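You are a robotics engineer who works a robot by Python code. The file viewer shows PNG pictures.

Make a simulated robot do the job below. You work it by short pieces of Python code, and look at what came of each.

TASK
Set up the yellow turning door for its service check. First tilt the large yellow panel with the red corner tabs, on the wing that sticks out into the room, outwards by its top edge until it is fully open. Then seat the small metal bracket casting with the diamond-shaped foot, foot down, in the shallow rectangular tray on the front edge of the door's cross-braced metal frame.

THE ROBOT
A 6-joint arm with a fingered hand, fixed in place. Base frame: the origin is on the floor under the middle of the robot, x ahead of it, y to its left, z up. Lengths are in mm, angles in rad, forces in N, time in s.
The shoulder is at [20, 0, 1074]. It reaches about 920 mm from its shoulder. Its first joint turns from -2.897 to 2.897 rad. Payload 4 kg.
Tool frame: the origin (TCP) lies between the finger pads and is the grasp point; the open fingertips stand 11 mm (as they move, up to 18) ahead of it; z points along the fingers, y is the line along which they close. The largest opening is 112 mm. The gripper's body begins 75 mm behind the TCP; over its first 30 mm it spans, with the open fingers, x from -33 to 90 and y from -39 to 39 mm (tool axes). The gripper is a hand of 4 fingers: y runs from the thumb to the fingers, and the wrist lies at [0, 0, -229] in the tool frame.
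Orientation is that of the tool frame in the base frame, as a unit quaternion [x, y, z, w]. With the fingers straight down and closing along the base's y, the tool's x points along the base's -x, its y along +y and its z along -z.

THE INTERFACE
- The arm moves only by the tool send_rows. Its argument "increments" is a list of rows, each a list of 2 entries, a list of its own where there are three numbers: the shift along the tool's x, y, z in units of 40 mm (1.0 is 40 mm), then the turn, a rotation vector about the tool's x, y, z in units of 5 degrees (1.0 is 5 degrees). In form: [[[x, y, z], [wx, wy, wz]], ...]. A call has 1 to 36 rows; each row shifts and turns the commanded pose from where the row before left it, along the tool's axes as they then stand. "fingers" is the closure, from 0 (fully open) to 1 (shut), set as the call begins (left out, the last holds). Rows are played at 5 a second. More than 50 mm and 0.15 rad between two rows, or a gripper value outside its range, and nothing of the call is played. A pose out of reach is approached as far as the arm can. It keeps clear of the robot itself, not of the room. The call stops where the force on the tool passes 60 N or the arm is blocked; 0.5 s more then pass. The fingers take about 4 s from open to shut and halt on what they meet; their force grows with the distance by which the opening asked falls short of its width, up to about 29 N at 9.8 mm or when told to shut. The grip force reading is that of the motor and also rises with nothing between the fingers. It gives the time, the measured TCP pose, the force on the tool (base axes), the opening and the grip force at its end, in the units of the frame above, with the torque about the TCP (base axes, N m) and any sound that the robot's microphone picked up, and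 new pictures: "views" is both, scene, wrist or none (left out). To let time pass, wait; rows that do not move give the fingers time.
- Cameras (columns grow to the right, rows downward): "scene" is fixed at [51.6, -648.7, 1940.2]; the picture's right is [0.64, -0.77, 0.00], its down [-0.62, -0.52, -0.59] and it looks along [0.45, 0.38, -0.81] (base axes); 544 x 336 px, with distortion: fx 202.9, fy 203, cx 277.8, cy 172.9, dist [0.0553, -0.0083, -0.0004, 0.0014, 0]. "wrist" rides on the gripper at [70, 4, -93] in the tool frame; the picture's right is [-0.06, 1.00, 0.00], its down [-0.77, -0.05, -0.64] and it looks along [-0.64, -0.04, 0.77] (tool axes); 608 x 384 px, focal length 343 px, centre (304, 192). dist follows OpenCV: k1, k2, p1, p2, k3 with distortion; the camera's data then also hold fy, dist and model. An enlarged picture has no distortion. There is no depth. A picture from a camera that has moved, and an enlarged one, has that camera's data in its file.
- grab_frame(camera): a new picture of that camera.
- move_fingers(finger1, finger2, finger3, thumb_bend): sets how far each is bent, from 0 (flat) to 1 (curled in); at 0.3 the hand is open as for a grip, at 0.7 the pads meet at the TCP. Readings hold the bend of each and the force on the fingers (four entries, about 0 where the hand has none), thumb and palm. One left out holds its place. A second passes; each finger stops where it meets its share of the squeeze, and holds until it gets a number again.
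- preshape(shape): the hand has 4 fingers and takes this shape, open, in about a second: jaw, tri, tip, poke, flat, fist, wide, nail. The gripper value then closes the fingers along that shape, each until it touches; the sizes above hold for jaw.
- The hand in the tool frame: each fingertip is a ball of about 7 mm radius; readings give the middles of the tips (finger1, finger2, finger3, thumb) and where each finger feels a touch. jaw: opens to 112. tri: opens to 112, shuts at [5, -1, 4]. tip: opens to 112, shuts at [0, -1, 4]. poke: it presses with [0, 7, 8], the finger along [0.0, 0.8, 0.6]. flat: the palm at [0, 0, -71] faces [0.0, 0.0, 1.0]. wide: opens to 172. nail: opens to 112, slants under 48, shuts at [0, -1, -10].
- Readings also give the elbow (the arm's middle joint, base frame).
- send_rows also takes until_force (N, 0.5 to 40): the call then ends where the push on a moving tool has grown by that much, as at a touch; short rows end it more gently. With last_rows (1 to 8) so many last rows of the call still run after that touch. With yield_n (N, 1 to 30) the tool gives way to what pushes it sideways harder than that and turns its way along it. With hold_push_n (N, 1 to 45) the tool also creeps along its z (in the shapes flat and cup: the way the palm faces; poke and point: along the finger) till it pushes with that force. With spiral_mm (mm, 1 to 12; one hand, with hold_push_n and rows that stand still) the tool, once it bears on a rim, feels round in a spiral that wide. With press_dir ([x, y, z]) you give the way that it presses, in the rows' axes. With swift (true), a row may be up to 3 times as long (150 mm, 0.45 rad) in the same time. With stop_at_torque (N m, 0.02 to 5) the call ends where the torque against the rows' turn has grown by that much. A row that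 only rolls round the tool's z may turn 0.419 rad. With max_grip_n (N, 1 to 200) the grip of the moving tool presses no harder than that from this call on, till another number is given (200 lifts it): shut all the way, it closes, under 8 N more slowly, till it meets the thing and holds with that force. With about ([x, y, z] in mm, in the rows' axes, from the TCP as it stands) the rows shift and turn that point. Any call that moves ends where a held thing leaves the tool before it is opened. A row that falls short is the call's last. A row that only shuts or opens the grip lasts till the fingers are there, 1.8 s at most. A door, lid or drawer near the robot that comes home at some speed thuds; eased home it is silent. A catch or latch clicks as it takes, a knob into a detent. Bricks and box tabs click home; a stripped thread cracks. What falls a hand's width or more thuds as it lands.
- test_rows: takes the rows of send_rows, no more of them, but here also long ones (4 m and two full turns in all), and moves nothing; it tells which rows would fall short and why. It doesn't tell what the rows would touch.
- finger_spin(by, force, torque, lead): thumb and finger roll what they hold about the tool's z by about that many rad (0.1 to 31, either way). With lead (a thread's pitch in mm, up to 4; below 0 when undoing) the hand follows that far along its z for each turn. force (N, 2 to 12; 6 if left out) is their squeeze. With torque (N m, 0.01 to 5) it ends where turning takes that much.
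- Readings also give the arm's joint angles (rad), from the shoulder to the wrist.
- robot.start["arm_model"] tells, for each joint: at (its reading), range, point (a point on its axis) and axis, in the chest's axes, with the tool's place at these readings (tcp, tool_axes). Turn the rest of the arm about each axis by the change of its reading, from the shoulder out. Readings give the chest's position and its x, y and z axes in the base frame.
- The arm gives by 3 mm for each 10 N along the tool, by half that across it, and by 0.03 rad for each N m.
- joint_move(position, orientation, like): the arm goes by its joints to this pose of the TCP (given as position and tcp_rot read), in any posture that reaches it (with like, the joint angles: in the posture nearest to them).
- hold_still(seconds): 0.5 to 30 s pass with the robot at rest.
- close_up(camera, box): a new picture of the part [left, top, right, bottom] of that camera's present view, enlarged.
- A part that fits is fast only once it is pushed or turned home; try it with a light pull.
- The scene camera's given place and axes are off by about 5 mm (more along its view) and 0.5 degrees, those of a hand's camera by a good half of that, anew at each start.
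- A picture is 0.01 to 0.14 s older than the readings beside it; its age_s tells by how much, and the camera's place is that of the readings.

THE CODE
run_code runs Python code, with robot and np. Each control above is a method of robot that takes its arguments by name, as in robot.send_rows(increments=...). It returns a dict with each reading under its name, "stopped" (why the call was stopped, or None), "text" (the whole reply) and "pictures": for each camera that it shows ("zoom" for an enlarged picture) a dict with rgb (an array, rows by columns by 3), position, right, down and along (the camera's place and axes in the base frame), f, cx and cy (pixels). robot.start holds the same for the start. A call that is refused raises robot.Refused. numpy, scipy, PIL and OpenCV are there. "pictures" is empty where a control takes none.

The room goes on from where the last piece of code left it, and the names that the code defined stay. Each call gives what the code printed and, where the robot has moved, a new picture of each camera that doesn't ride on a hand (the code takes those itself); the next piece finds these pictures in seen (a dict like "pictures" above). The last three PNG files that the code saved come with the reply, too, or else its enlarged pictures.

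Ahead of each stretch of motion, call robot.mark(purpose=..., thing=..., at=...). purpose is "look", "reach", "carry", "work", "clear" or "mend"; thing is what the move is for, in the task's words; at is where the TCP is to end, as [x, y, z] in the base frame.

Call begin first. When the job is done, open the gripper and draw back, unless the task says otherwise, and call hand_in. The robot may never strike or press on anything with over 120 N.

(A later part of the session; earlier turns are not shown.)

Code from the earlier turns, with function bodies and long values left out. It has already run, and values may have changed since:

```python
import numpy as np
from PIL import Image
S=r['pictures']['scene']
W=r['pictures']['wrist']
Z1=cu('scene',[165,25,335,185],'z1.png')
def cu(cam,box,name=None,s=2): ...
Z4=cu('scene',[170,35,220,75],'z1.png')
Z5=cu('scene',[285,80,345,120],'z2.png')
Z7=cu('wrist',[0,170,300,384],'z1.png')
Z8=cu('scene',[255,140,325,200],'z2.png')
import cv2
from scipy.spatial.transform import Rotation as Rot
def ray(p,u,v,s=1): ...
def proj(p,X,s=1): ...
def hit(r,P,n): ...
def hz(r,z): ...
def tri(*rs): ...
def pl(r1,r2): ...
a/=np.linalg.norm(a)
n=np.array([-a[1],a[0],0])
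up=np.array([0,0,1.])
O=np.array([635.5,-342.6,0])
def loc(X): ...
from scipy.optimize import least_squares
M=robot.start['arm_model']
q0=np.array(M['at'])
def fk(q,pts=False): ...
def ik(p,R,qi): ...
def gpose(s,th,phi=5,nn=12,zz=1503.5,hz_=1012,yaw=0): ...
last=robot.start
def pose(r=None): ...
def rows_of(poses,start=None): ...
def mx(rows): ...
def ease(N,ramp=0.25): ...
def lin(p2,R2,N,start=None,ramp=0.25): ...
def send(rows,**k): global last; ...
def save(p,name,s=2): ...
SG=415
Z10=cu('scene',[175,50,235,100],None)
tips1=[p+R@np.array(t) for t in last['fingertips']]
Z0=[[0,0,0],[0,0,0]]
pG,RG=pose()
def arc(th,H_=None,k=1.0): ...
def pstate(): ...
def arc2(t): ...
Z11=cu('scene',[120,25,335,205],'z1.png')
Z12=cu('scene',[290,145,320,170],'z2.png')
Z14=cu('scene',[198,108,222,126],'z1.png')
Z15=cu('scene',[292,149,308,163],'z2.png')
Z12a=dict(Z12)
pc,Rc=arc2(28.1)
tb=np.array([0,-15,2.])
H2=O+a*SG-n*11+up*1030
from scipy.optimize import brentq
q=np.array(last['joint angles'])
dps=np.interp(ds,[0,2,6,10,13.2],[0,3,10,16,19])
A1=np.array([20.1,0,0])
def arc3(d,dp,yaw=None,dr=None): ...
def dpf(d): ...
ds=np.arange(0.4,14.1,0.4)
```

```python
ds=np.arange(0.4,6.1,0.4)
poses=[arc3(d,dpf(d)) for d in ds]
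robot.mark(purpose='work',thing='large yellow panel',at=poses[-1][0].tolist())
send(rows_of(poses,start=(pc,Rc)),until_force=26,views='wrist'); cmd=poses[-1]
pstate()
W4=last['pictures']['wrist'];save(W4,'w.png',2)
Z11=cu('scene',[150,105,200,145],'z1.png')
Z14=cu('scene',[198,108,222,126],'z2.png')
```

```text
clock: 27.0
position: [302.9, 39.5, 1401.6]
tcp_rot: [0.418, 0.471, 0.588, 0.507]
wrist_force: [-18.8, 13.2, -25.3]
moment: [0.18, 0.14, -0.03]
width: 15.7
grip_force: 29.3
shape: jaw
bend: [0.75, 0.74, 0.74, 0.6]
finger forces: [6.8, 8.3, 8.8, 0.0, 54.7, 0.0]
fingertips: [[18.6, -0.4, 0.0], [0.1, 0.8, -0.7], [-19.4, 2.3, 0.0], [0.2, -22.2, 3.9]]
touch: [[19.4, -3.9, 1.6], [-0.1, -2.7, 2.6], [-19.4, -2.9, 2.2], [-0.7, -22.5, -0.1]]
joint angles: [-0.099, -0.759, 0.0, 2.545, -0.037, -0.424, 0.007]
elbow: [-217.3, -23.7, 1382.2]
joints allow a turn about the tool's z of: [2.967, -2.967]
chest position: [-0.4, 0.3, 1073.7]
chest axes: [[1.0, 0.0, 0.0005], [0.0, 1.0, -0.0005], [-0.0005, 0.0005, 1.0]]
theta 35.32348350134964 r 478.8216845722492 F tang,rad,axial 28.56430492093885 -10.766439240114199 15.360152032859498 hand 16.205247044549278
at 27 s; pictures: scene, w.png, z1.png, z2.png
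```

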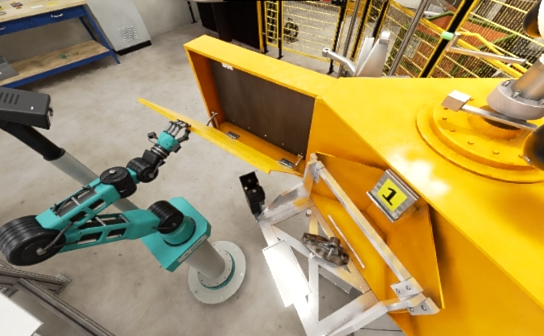

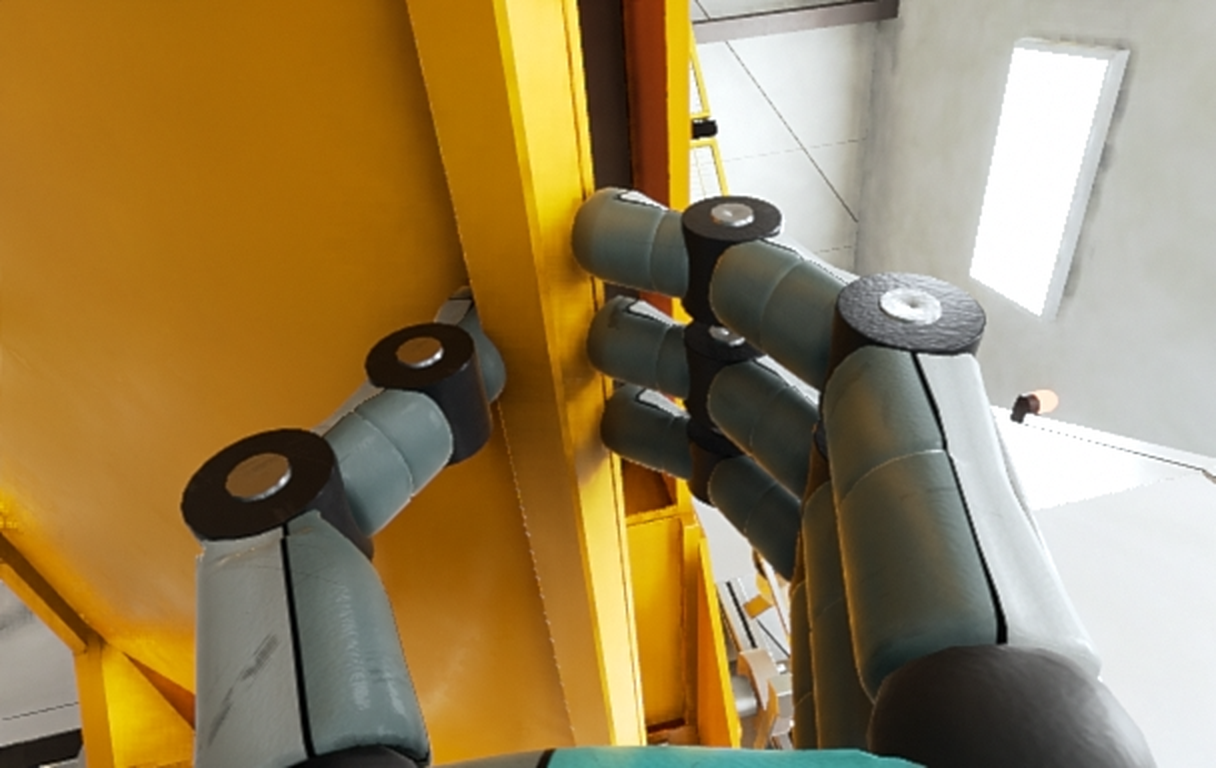

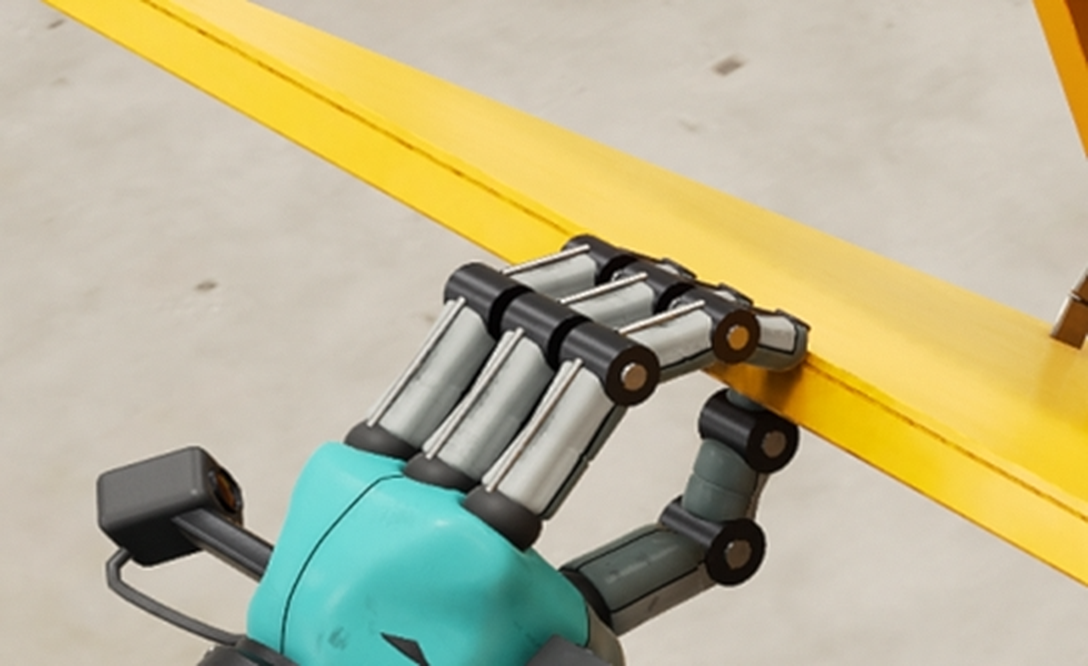

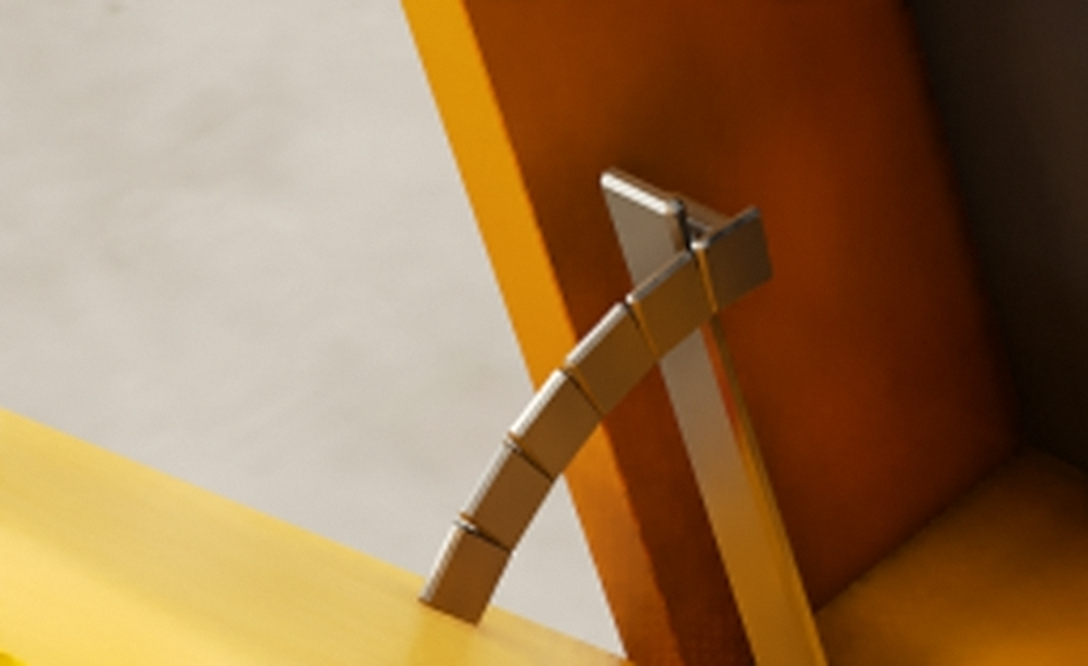

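```python
Z4b=cu('scene',[170,35,220,75],'z1.png')
Z5b=cu('scene',[285,80,345,120],'z2.png')
Zax=cu('scene',[405,60,544,200],'z3.png')
print({k:v for k,v in Zax.items() if k in('f','cx','cy')})
```

```text
{'f': 498.2, 'cx': -125.2, 'cy': 267.6}
at 27 s; pictures: z1.png, z2.png, z3.png
```

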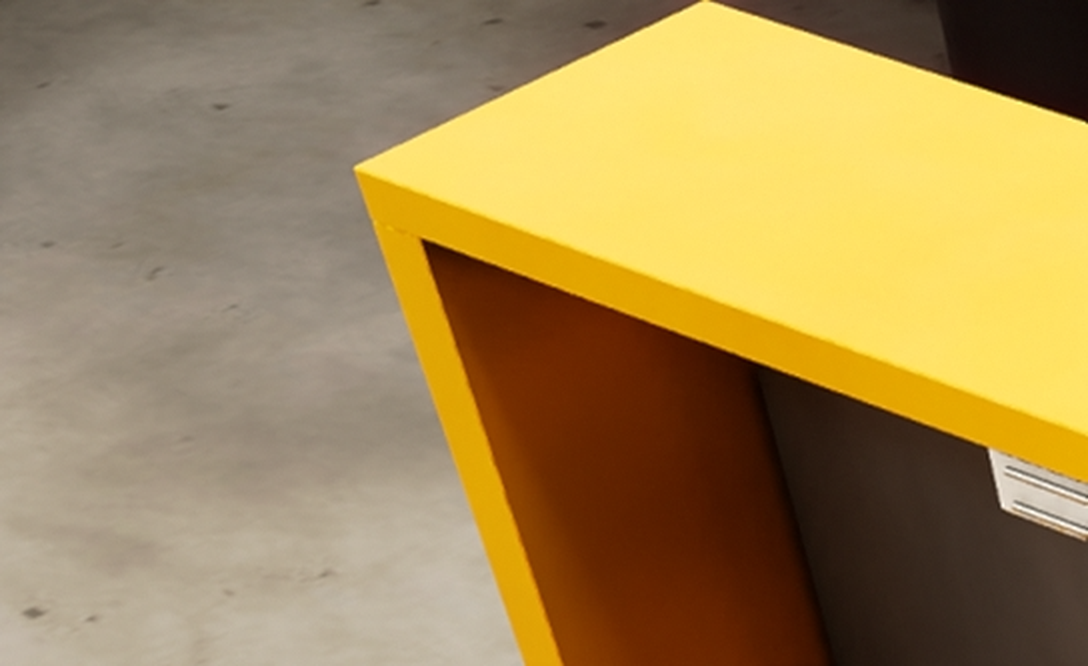

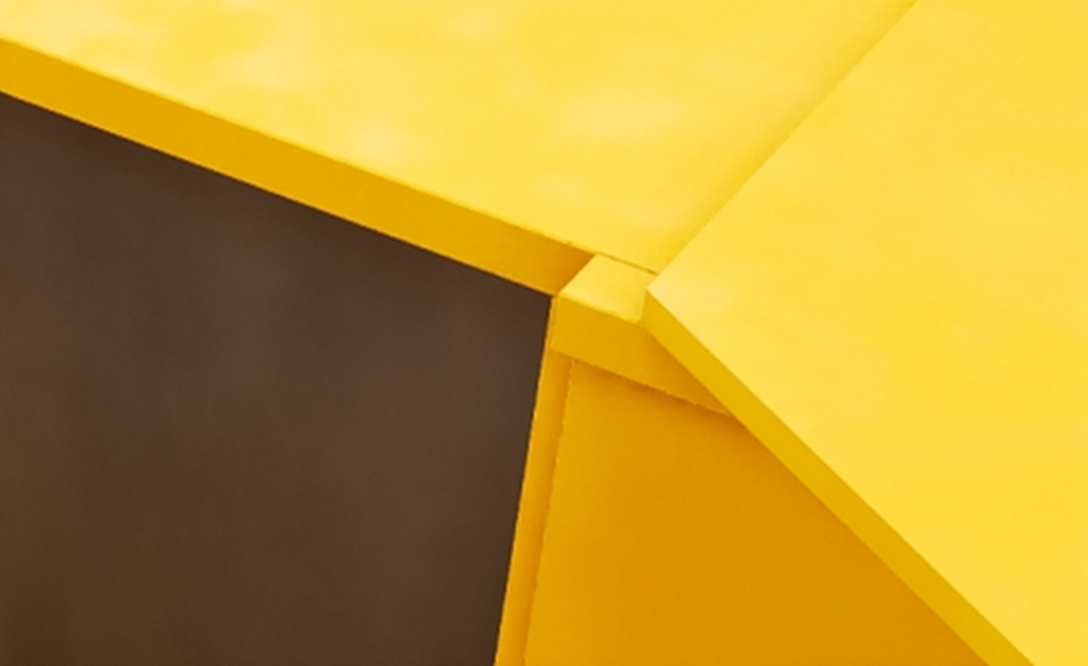

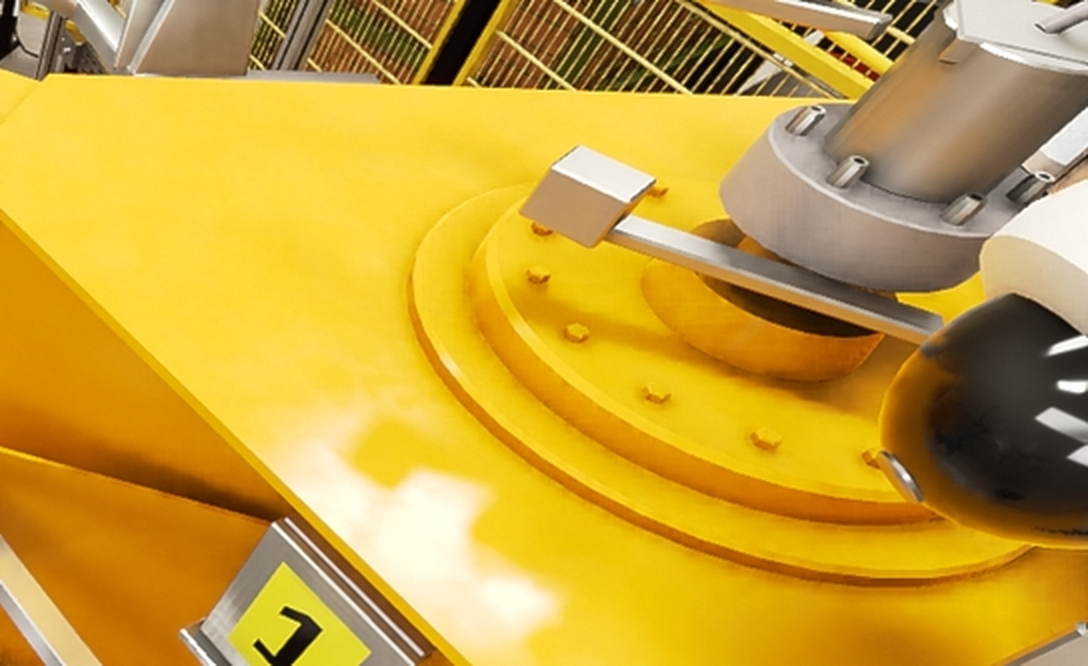

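```python
A=[hz(ray(Z4,*uv,2),1510.5) for uv in ((648,24),(294,198))]+[hz(ray(Z5,*uv,2),z) for uv,z in (((581,275),1510.5),((635,312),1520))]
B=[hz(ray(Z4b,*uv,2),1510.5) for uv in ((706,-1),(354,167))]+[hz(ray(Z5b,*uv,2),z) for uv,z in (((596,253),1510.5),((647,287),1520))]
for x,y in zip(A,B): print(x,y,y-x,np.linalg.norm(y-x))
pts=np.array([hz(ray(Zax,*uv,2),1520) for uv in ((408,300),(450,395),(550,478),(700,550),(880,586),(1000,568))])
s_=least_squares(lambda c:np.linalg.norm(pts[:,:2]-c[:2],axis=1)-c[2],[750,-900,200]);print(s_.x,s_.fun)
def f(c):
    R=Rot.from_rotvec([0,0,c[2]]).as_matrix()[:2,:2]
    return np.concatenate([R@(x[:2]-c[:2])+c[:2]-y[:2] for x,y in zip(A,B)])
s2=least_squares(f,[750,-900,-0.02]);print(s2.x,np.degrees(s2.x[2]),s2.fun)
Z15=cu('scene',[292,149,308,163],'z2.png')
Z16=cu('scene',[130,60,320,190],'z1.png')
for z in (Z14,Z15,Z16):print({k:v for k,v in z.items() if k in('f','cx','cy')})
```

```text
[ 679.179  359.228 1510.5  ] [ 700.872  360.047 1510.5  ] [21.693  0.819  0.   ] 21.708348474760268
[ 547.942  343.6   1510.5  ] [ 569.532  346.882 1510.5  ] [21.591  3.282  0.   ] 21.83872932170441
[ 635.974 -343.053 1510.5  ] [ 644.686 -341.119 1510.5  ] [8.713 1.933 0.   ] 8.92460610139934
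[ 619.37 -365.42 1520.  ] [ 628.263 -362.604 1520.   ] [8.893 2.816 0.   ] 9.328210314179563
[ 754.461 -806.736  166.661] [-1.406  2.235  0.278 -1.302 -0.868  1.062]
[ 749.821 -836.888   -0.018] -1.0425168820646051 [ 0.081  0.269 -0.079  0.196  0.291  0.056 -0.293 -0.52 ]
{'f': 3240.6, 'cx': 1345.8, 'cy': 1050.1}
{'f': 3240.6, 'cx': -82.0, 'cy': 435.7}
{'f': 528.2, 'cx': 405.3, 'cy': 288.2}
at 27 s; pictures: z2.png, z1.png
```

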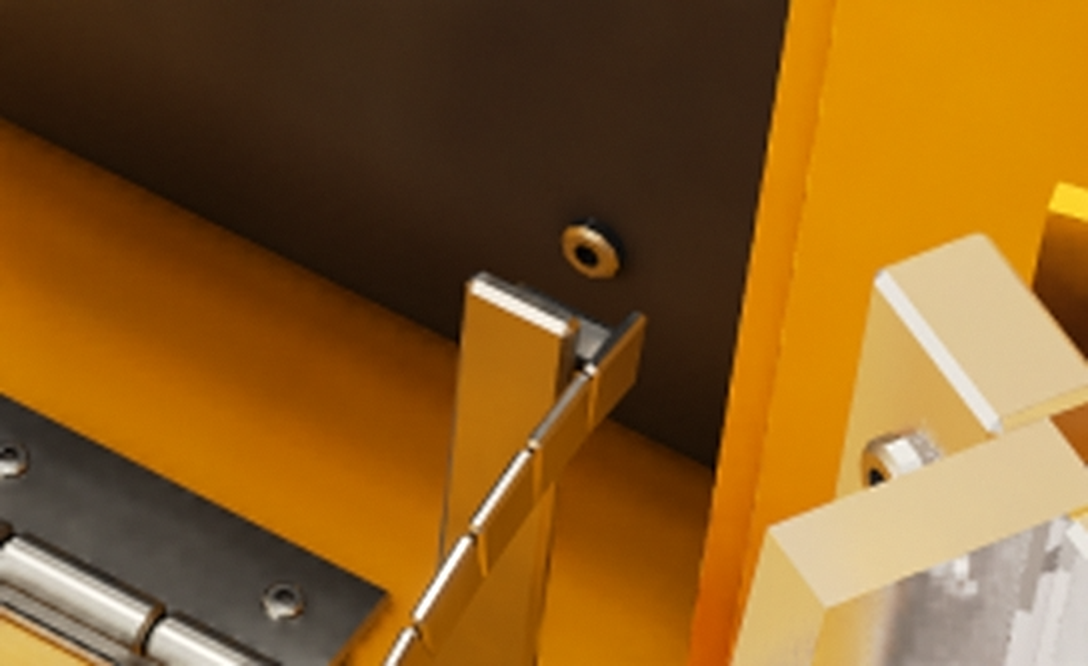

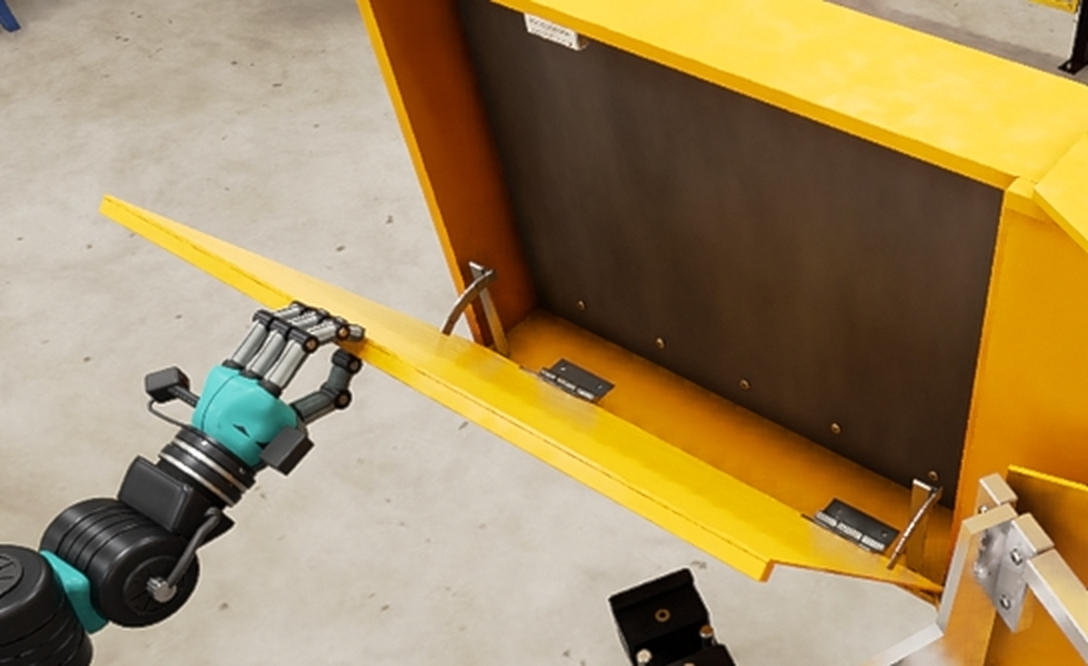

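```python
print(loc(cmd[0]),loc(pose()[0]),np.degrees(np.arcsin(cmd[1][2,2])))
def planar(nn,z,pitch,yaw):
    # pose in the arm's plane (my bookkeeping; the true aim lies about 3 mm back along the tool)
    p0=O+a*loc(pc)[0]+n*nn+up*z; dp=np.degrees(np.arcsin(Rc[2,2]))-pitch
    R=Rot.from_rotvec(a*np.radians(dp)).as_matrix()@Rc; Y=Rot.from_rotvec(up*yaw).as_matrix()
    return A1+Y@(p0-A1),Y@R
tg=planar(290,1388,7.5,0.014)
print(ik(tg[0]-tg[1][:,2]*3,tg[1],last['joint angles']))
poses=lin(*tg,12,start=cmd,ramp=0.1); rows=rows_of(poses,start=cmd)
t=robot.test_rows(increments=rows)['text'];print(t)
if t.startswith('every'):
    robot.mark(purpose='work',thing='large yellow panel',at=tg[0].tolist())
    send(rows,views='wrist'); cmd=tg; pstate(); print(loc(pose()[0]))
    W4=last['pictures']['wrist'];save(W4,'w.png',1)
    Z15=cu('scene',[292,149,308,163],'z2.png');Z4b=cu('scene',[170,35,220,75],'z1.png')
```

```text
[ 415.933  276.412 1416.443] [ 419.243  284.356 1401.6  ] 13.14909120365115
(array([-0.124, -0.802,  0.   ,  2.541, -0.01 , -0.299,  0.   ]), np.float64(2.7109984686049015e-13))
every row is in reach
fingertips at the last pose, as now bent (base frame): [[292.0, 56.0, 1386.0], [295.0, 37.0, 1387.0], [297.0, 18.0, 1388.0], [302.0, 38.0, 1364.0]]
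clock: 29.9
position: [300.0, 39.2, 1390.9]
tcp_rot: [0.427, 0.491, 0.573, 0.499]
wrist_force: [9.6, 8.0, 10.6]
moment: [0.01, -0.56, 0.01]
width: 10.6
grip_force: 29.1
shape: jaw
bend: [0.69, 0.68, 0.68, 0.66]
finger forces: [10.5, 12.0, 12.3, 0.0, 32.5, 0.1]
fingertips: [[18.4, 9.0, 2.8], [-0.2, 9.8, 4.6], [-19.0, 10.7, 4.0], [0.0, -15.8, 4.4]]
touch: [[19.3, 5.9, 4.9], [-0.4, 6.7, 7.4], [-18.6, 7.5, 4.9], [0.2, -12.4, 0.1]]
joint angles: [-0.152, -0.785, 0.0, 2.543, 0.014, -0.34, 0.002]
elbow: [-226.5, -39.1, 1374.7]
joints allow a turn about the tool's z of: [2.967, -2.967]
chest position: [0.2, -0.4, 1074.0]
chest axes: [[1.0, 0.0, -0.0003], [0.0, 1.0, 0.0001], [0.0003, -0.0001, 1.0]]
theta 36.366784337821485 r 471.88832770047304 F tang,rad,axial -14.732594747515611 2.315187173227323 6.790475709285696 hand 13.14923974890362
[ 419.293  287.271 1390.9  ]
at 30 s; pictures: scene, w.png, z2.png, z1.png
```

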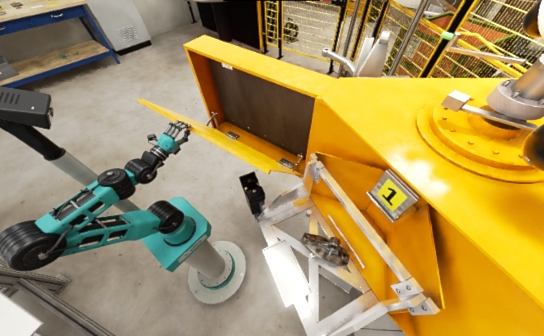

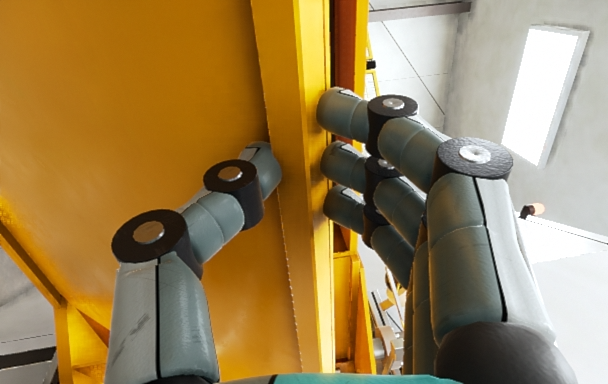

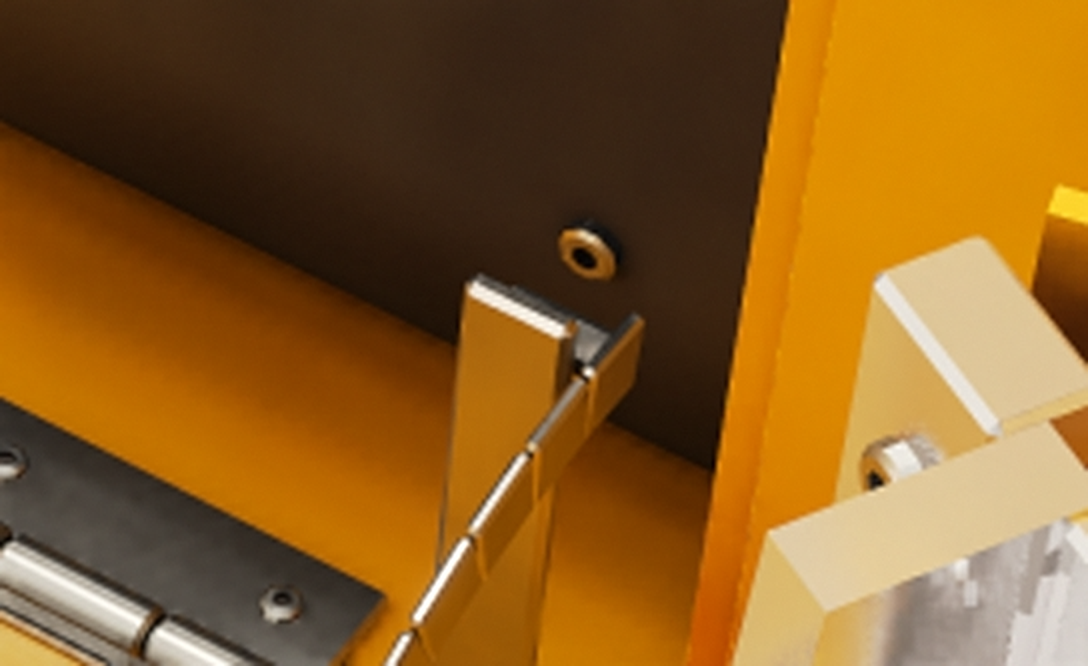

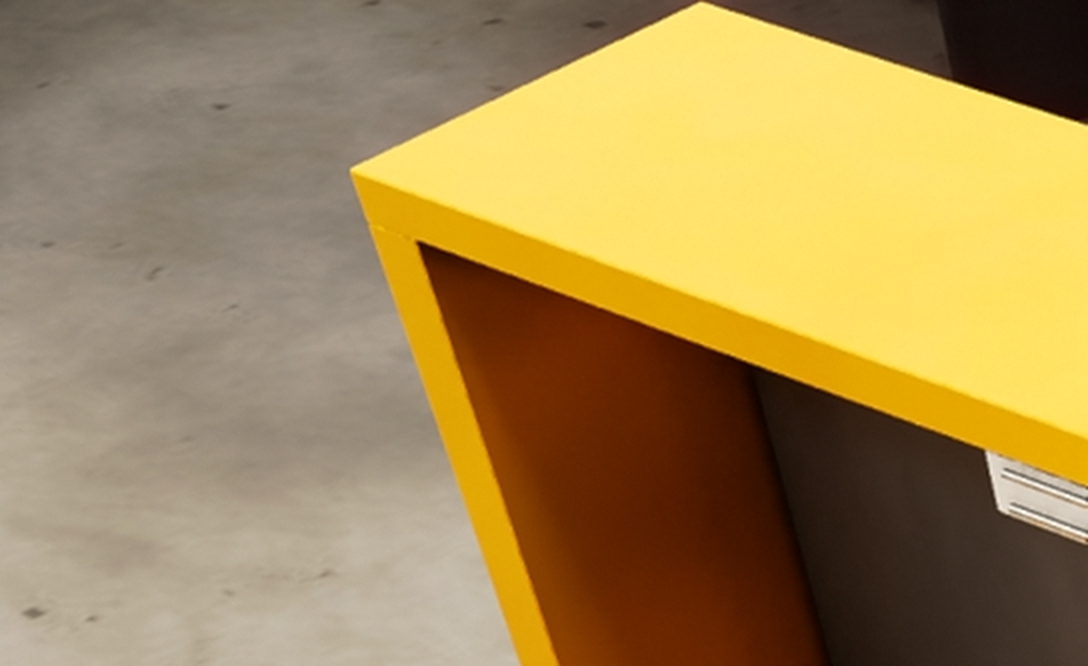

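```python
tg=planar(305,1390,5.8,-0.006)
print(ik(tg[0]-tg[1][:,2]*3,tg[1],last['joint angles']))
poses=lin(*tg,10,start=cmd,ramp=0.15); rows=rows_of(poses,start=cmd)
t=robot.test_rows(increments=rows)['text'];print(t)
if t.startswith('every'):
    robot.mark(purpose='mend',thing='yellow turning door',at=tg[0].tolist())
    send(rows,views='wrist',until_force=18); cmd=tg; pstate(); print(loc(pose()[0]))
    W4=last['pictures']['wrist'];save(W4,'w.png',1)
    Z15=cu('scene',[292,149,308,163],'z2.png');Z4b=cu('scene',[170,35,220,75],'z1.png')
```

```text
(array([-0.107, -0.857,  0.   ,  2.52 , -0.006, -0.193,  0.001]), np.float64(3.8387412137687245e-13))
every row is in reach
fingertips at the last pose, as now bent (base frame): [[280.0, 49.0, 1397.0], [283.0, 30.0, 1398.0], [286.0, 11.0, 1398.0], [286.0, 31.0, 1372.0]]
clock: 32.1
position: [285.3, 31.0, 1391.1]
tcp_rot: [0.439, 0.496, 0.561, 0.497]
wrist_force: [12.8, 2.4, 7.2]
moment: [0.04, -0.53, 0.07]
width: 10.8
grip_force: 28.8
shape: jaw
bend: [0.68, 0.68, 0.68, 0.66]
finger forces: [11.9, 10.4, 10.2, 0.0, 33.4, 0.0]
fingertips: [[18.9, 9.9, 3.0], [-0.2, 9.8, 4.6], [-19.0, 10.7, 4.0], [0.0, -15.8, 4.4]]
touch: [[19.1, 6.5, 5.0], [-1.1, 6.9, 5.8], [-19.2, 7.6, 6.0], [-0.5, -12.4, 1.8]]
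joint angles: [-0.147, -0.84, 0.0, 2.529, 0.024, -0.241, 0.003]
elbow: [-241.6, -39.9, 1361.4]
joints allow a turn about the tool's z of: [2.967, -2.967]
chest position: [0.3, -0.4, 1074.0]
chest axes: [[1.0, 0.0, -0.0004], [0.0, 1.0, 0.0001], [0.0004, -0.0001, 1.0]]
theta 37.841156719778205 r 481.49341851887107 F tang,rad,axial -14.679738074094091 -2.286452352475062 0.8470098676246822 hand 11.362451272196937
[ 412.916  302.849 1391.1  ]
at 32 s; pictures: scene, w.png, z2.png, z1.png
```

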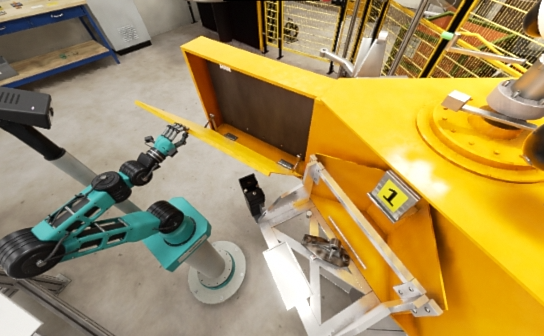

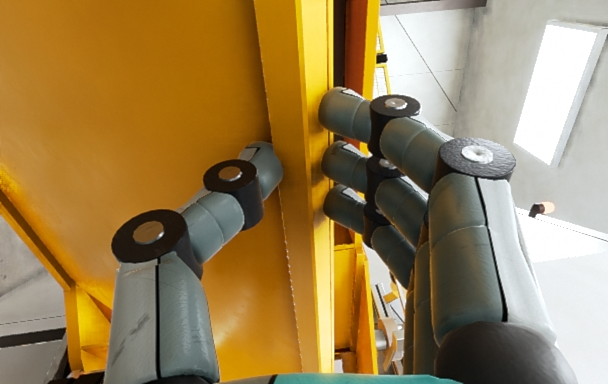

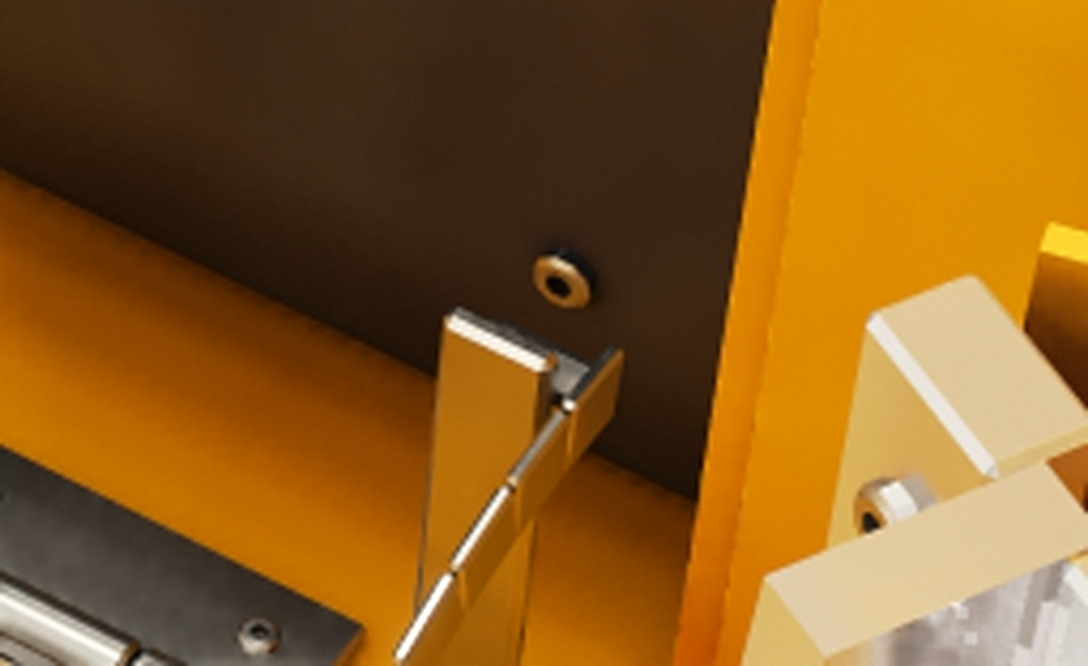

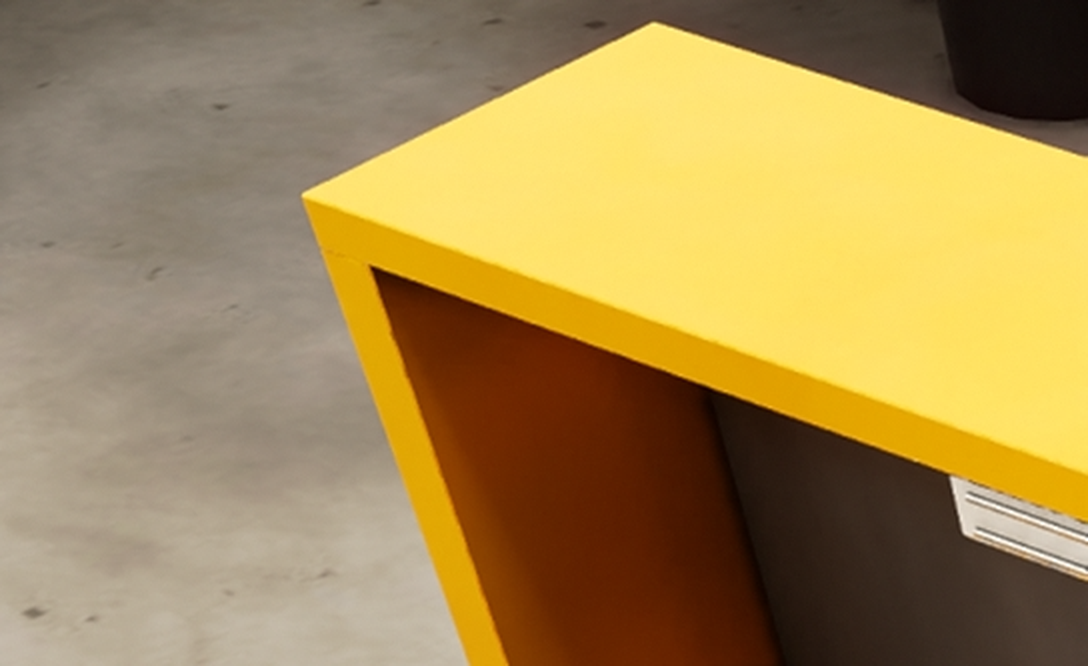

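```python
Wz=cu('wrist',[310,280,470,384],'z1.png')
Zf=cu('scene',[225,140,365,260],'z2.png')
Zg=cu('scene',[245,190,455,336],'z3.png')
W5=last['pictures']['wrist']
for z in (Wz,Zf,Zg):print({k:v for k,v in z.items() if k in('f','cx','cy')})
```

```text
{'f': 1267.2, 'cx': -13.5, 'cy': -324.9}
{'f': 567.4, 'cx': 225.1, 'cy': 91.6}
{'f': 476.3, 'cx': 110.1, 'cy': -38.8}
at 32 s; pictures: z1.png, z2.png, z3.png
```

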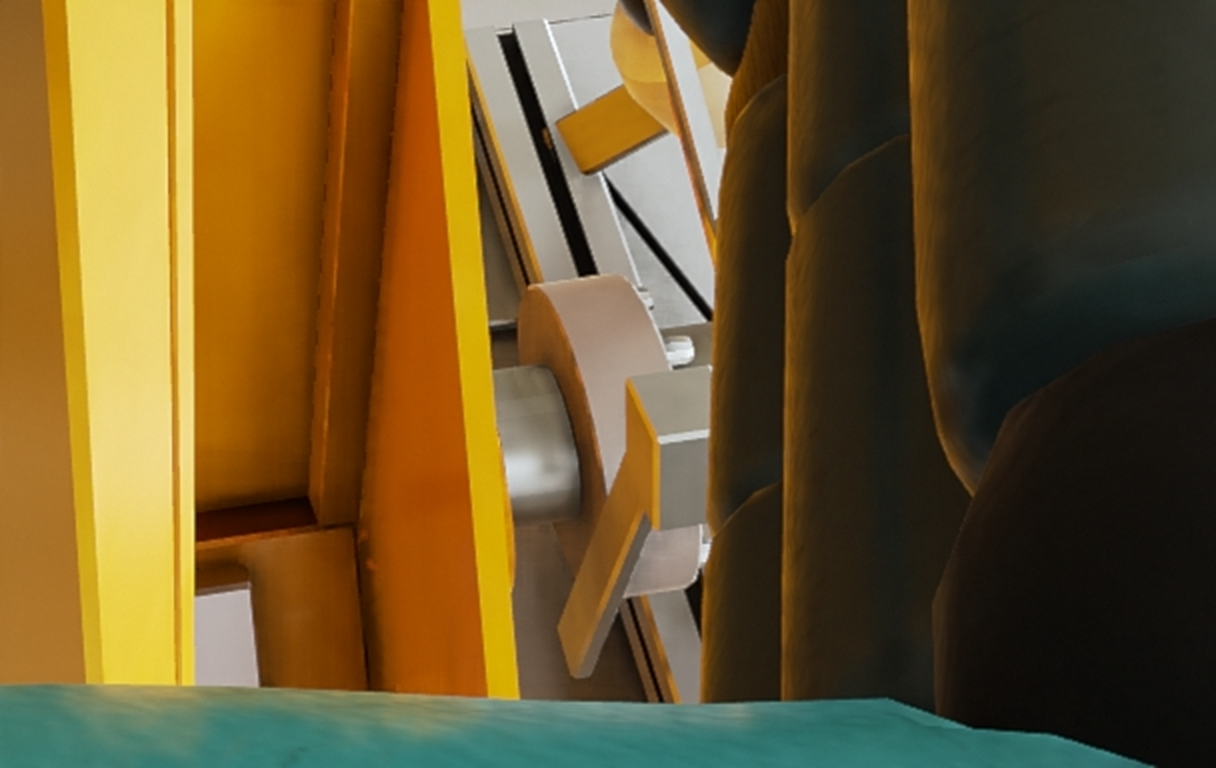

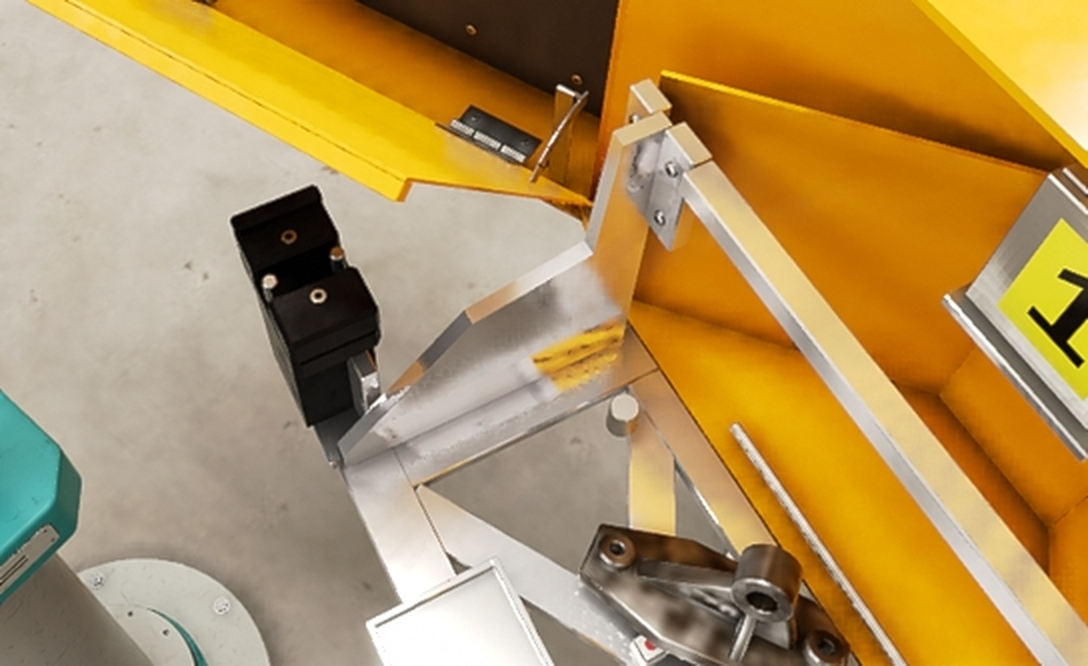

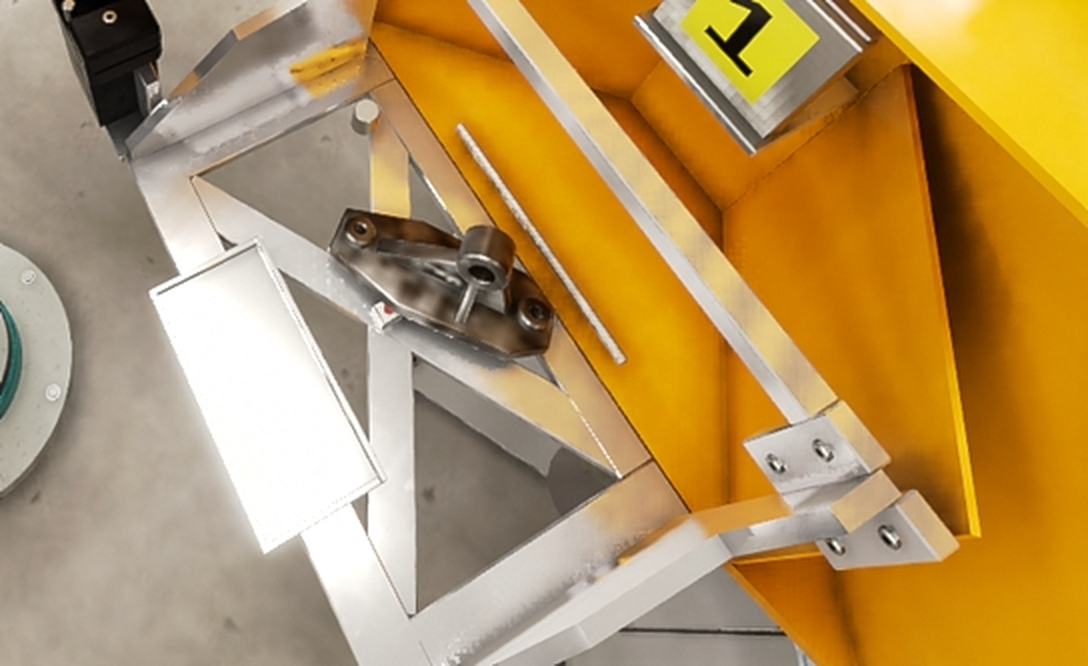

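```python
Image.fromarray(W['rgb'][0:280,0:200]).resize((800,1120),Image.LANCZOS).point(lambda v:int(255*(v/255)**0.6)).save('z1.png')
Zb=cu('scene',[228,168,285,228]); Image.fromarray(Zb['rgb']).resize((1088,666),Image.LANCZOS).point(lambda v:int(255*(v/255)**0.6)).save('z2.png')
Wz2=cu('wrist',[0,270,160,384],'z3.png')
```

```text
at 32 s; pictures: z1.png, z2.png, z3.png
```

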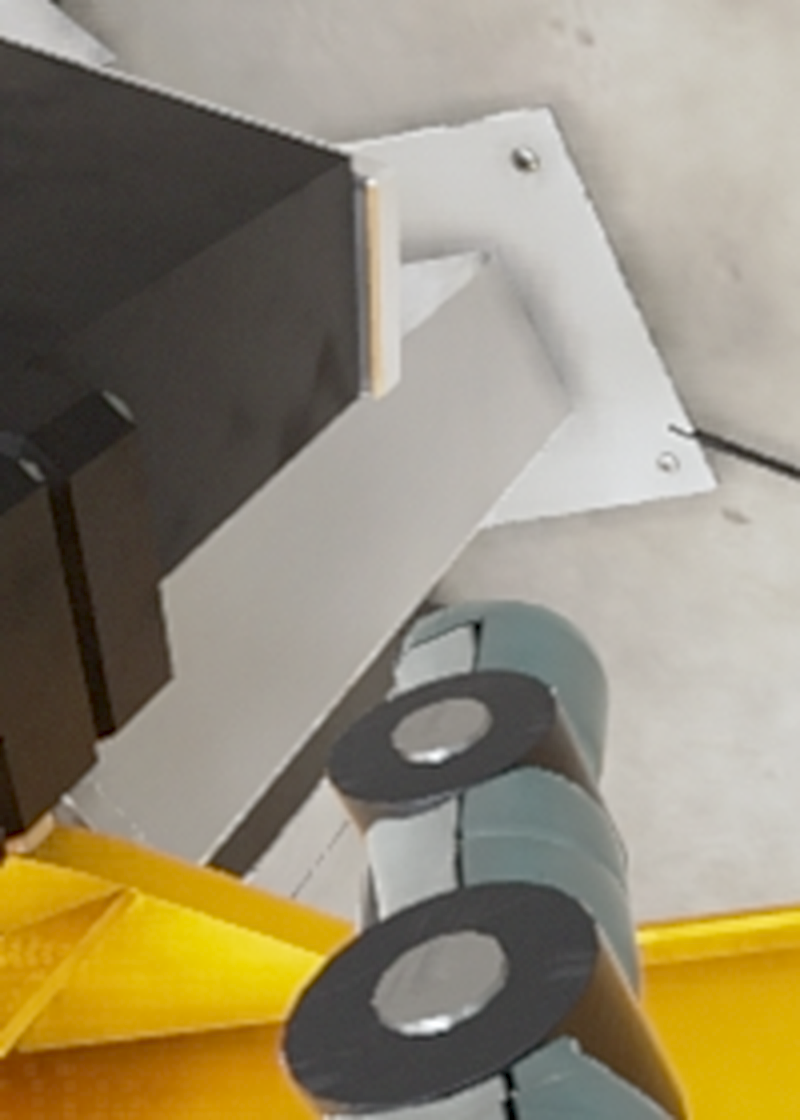

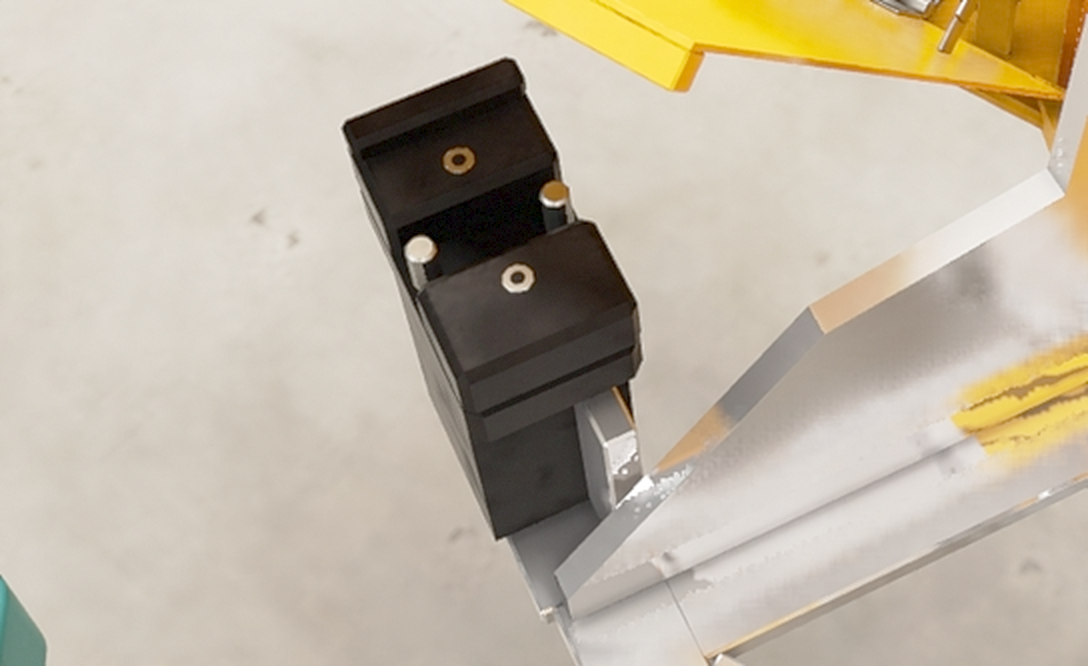

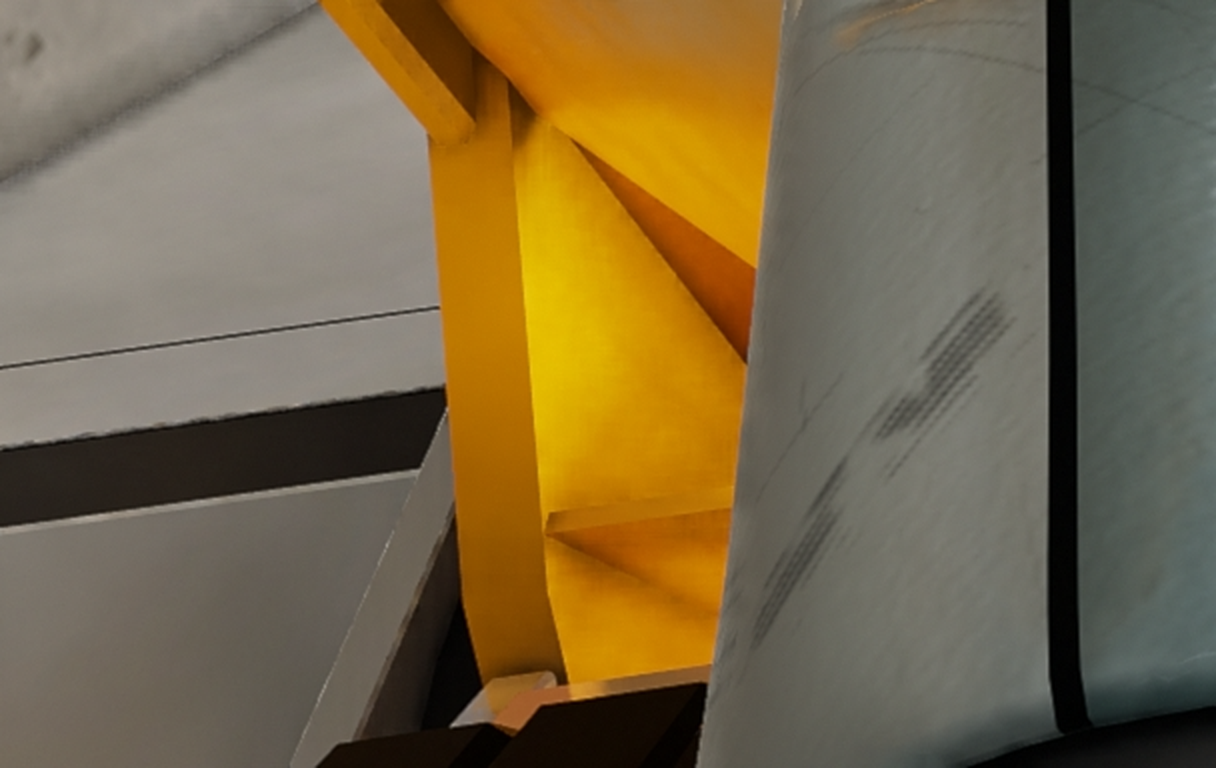

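```python
# scene-camera correction from the fingertips
d_obs=[ray(Z10,703,443,2)[1],ray(Z10,706,221,2)[1]]; d_true=[(X-S['position'])/np.linalg.norm(X-S['position']) for X in (tips1[3],tips1[2])]
w=np.mean([np.cross(x,y) for x,y in zip(d_obs,d_true)],0);print(np.degrees(w)); RS=Rot.from_rotvec(w*0.8).as_matrix()
def sray(p,u,v,s=2):
    o,d=ray(p,u,v,s);return o,RS@d
P=pl(ray(W,0,38,4),ray(W,352,155,4)); Xb=hit(sray(Zb,497,540),*P);print('block foot',Xb,hit(ray(Zb,497,540,2),*P))
print('far foot',hz(ray(W,352,155,4),Xb[2]),hz(ray(W,360,398,4),Xb[2]))
print('plate foot',tri(ray(Z7,115,190,2),ray(Wz2,548,525,2)))
P=pl(ray(Wz2,548,525,2),ray(Wz2,730,497,2));print('plate top',hit(sray(Z8,831,147),*P),hit(sray(Zf,631,302),*P))
P=pl(ray(Z7,115,190,2),ray(Z7,0,328,2));print('plate top',hit(sray(Z8,831,147),*P),hit(sray(Zf,631,302),*P))
print('plate foot',tri(ray(Z7,110,186,2),ray(Wz2,548,535,2),sray(Zf,631,302)))
P=pl(ray(W,352,155,4),ray(W,60,335,4));print('block top',hit(sray(Zb,345,125),*P))
for z in (1010,1040):
  print(z)
  for nm,uv in dict(t1=(150,293),t2=(258,238),t3=(385,480),t4=(265,553),c1=(346,209),c2=(330,250),c3=(550,345),f1=(130,162),f2=(370,42),f3=(690,510)).items(): print(nm,hz(sray(Zg,*uv),z))
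for z in (1080,1110,1140): print(hz(sray(Zg,486,255),z))
for z in (1250,1280,1310): print('bar',hz(sray(Zf,685,178),z),hz(sray(Zg,810,415),z))
print('panel corner',hit(sray(Zf,402,200),O,a))
```

```text
[ 0.382 -0.06   0.306]
block foot [ 290.102 -277.768  994.93 ] [ 292.252 -281.74   987.345]
far foot [ 315.995 -218.371  994.93 ] [ 383.387 -248.353  994.93 ]
plate foot (array([ 602.437, -458.394,  975.659]), [3.9, 3.9])
plate top [ 572.525 -410.065 1319.012] [ 581.325 -424.721  994.661]
plate top [ 566.266 -412.932 1326.477] [ 573.683 -427.952 1008.3  ]
plate foot (array([ 575.696, -426.993, 1001.841]), [4.7, 3.6, 1.5])
block top [ 312.978 -210.601 1235.629]
1010
t1 [ 196.167 -435.865 1010.   ]
t2 [ 301.873 -481.475 1010.   ]
t3 [ 211.482 -691.776 1010.   ]
t4 [ 105.689 -646.119 1010.   ]
c1 [ 380.286 -530.357 1010.   ]
c2 [ 337.552 -542.015 1010.   ]
c3 [ 397.085 -746.537 1010.   ]
f1 [ 278.265 -332.752 1010.   ]
f2 [ 550.453 -441.031 1010.   ]
f3 [ 356.729 -898.38  1010.   ]
1040
t1 [ 191.505 -442.729 1040.   ]
t2 [ 293.801 -486.869 1040.   ]
t3 [ 206.326 -690.386 1040.   ]
t4 [ 103.944 -646.202 1040.   ]
c1 [ 369.685 -534.173 1040.   ]
c2 [ 328.33  -545.456 1040.   ]
c3 [ 385.943 -743.382 1040.   ]
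f1 [ 270.955 -342.942 1040.   ]
f2 [ 534.365 -447.728 1040.   ]
f3 [ 346.888 -890.327 1040.   ]
[ 401.695 -659.028 1080.   ]
[ 389.485 -658.668 1110.   ]
[ 377.276 -658.308 1140.   ]
bar [ 553.391 -454.857 1250.   ] [ 378.331 -871.38  1250.   ]
bar [ 531.581 -463.282 1280.   ] [ 364.129 -861.701 1280.   ]
bar [ 509.77  -471.708 1310.   ] [ 349.928 -852.022 1310.   ]
panel corner [ 324.021 -380.241 1402.062]
at 32 s; pictures: none, as the robot has not moved
```

```python
def corr(p):
    q=dict(p)
    for k in('right','down','along'): q[k]=RS@p[k]
    return q
def overlay(p,name,pts=(),lines=(),s=2,gam=1):
    im=cv2.resize(p['rgb'],None,fx=s,fy=s,interpolation=cv2.INTER_CUBIC)
    if gam!=1: im=(255*(im/255.)**gam).astype(np.uint8)
    for X in pts: cv2.circle(im,tuple(int(round(x)) for x in proj(p,X,s)),3,(255,0,255),-1)
    for L in lines: cv2.polylines(im,[np.round(proj(p,np.array(L),s)*8).astype(np.int32)],False,(0,255,0),1,cv2.LINE_AA,3)
    Image.fromarray(im).save(name)
q=np.array(last['joint angles']);p,R,J=fk(q,1);print(J,p,pose()[0])
Za=cu('scene',[70,115,200,220]);Za2=cu('scene',[0,190,230,310])
tips=[pose()[0]+pose()[1]@np.array(t) for t in last['fingertips']]
ax5=Rot.from_rotvec(a*(q[1]-q0[1]+q[3]-q0[3])).as_matrix()@np.array([0.0617,0.007,-0.998])
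L=[J[[1,3,4,5,6]],[J[3]-a*50,J[3]+a*50],[J[5]-a*50,J[5]+a*50],[J[4]-ax5*50,J[4]+ax5*50],[J[1]-a*50,J[1]+a*50]]
overlay(corr(Za),'z1.png',list(J)+tips,L,gam=0.7);overlay(corr(Za2),'z2.png',list(J),L,gam=0.7)
_,_,J0=fk(q0,1);ax=np.array(M['axis'])
overlay(corr(Z1),'z3.png',list(J0),[J0[[1,3,4,5,6]]]+[[J0[i]-ax[i]*50,J0[i]+ax[i]*50] for i in (3,4,5)],s=3,gam=0.7)
print(Za['f'],Za2['f'],[(X-S['position'])@S['along'] for X in J])
```

```text
[[  20.1      0.     909.9  ]
 [  20.1      0.    1074.6  ]
 [ -65.716  -12.713 1152.407]
 [-241.469  -38.77  1361.645]
 [ -17.213   -5.567 1372.234]
 [  59.273    3.903 1363.093]
 [ 128.204   12.457 1371.769]] [ 284.504   31.882 1391.23 ] [ 285.3   31.  1391.1]
650.2 514.6 [np.float64(1063.8742300000001), np.float64(930.4672300000002), np.float64(824.0114182518862), np.float64(565.5694858414066), np.float64(670.4839734043621), np.float64(715.9005685646954), np.float64(743.1378450748903)]
at 32 s; pictures: z1.png, z2.png, z3.png
```

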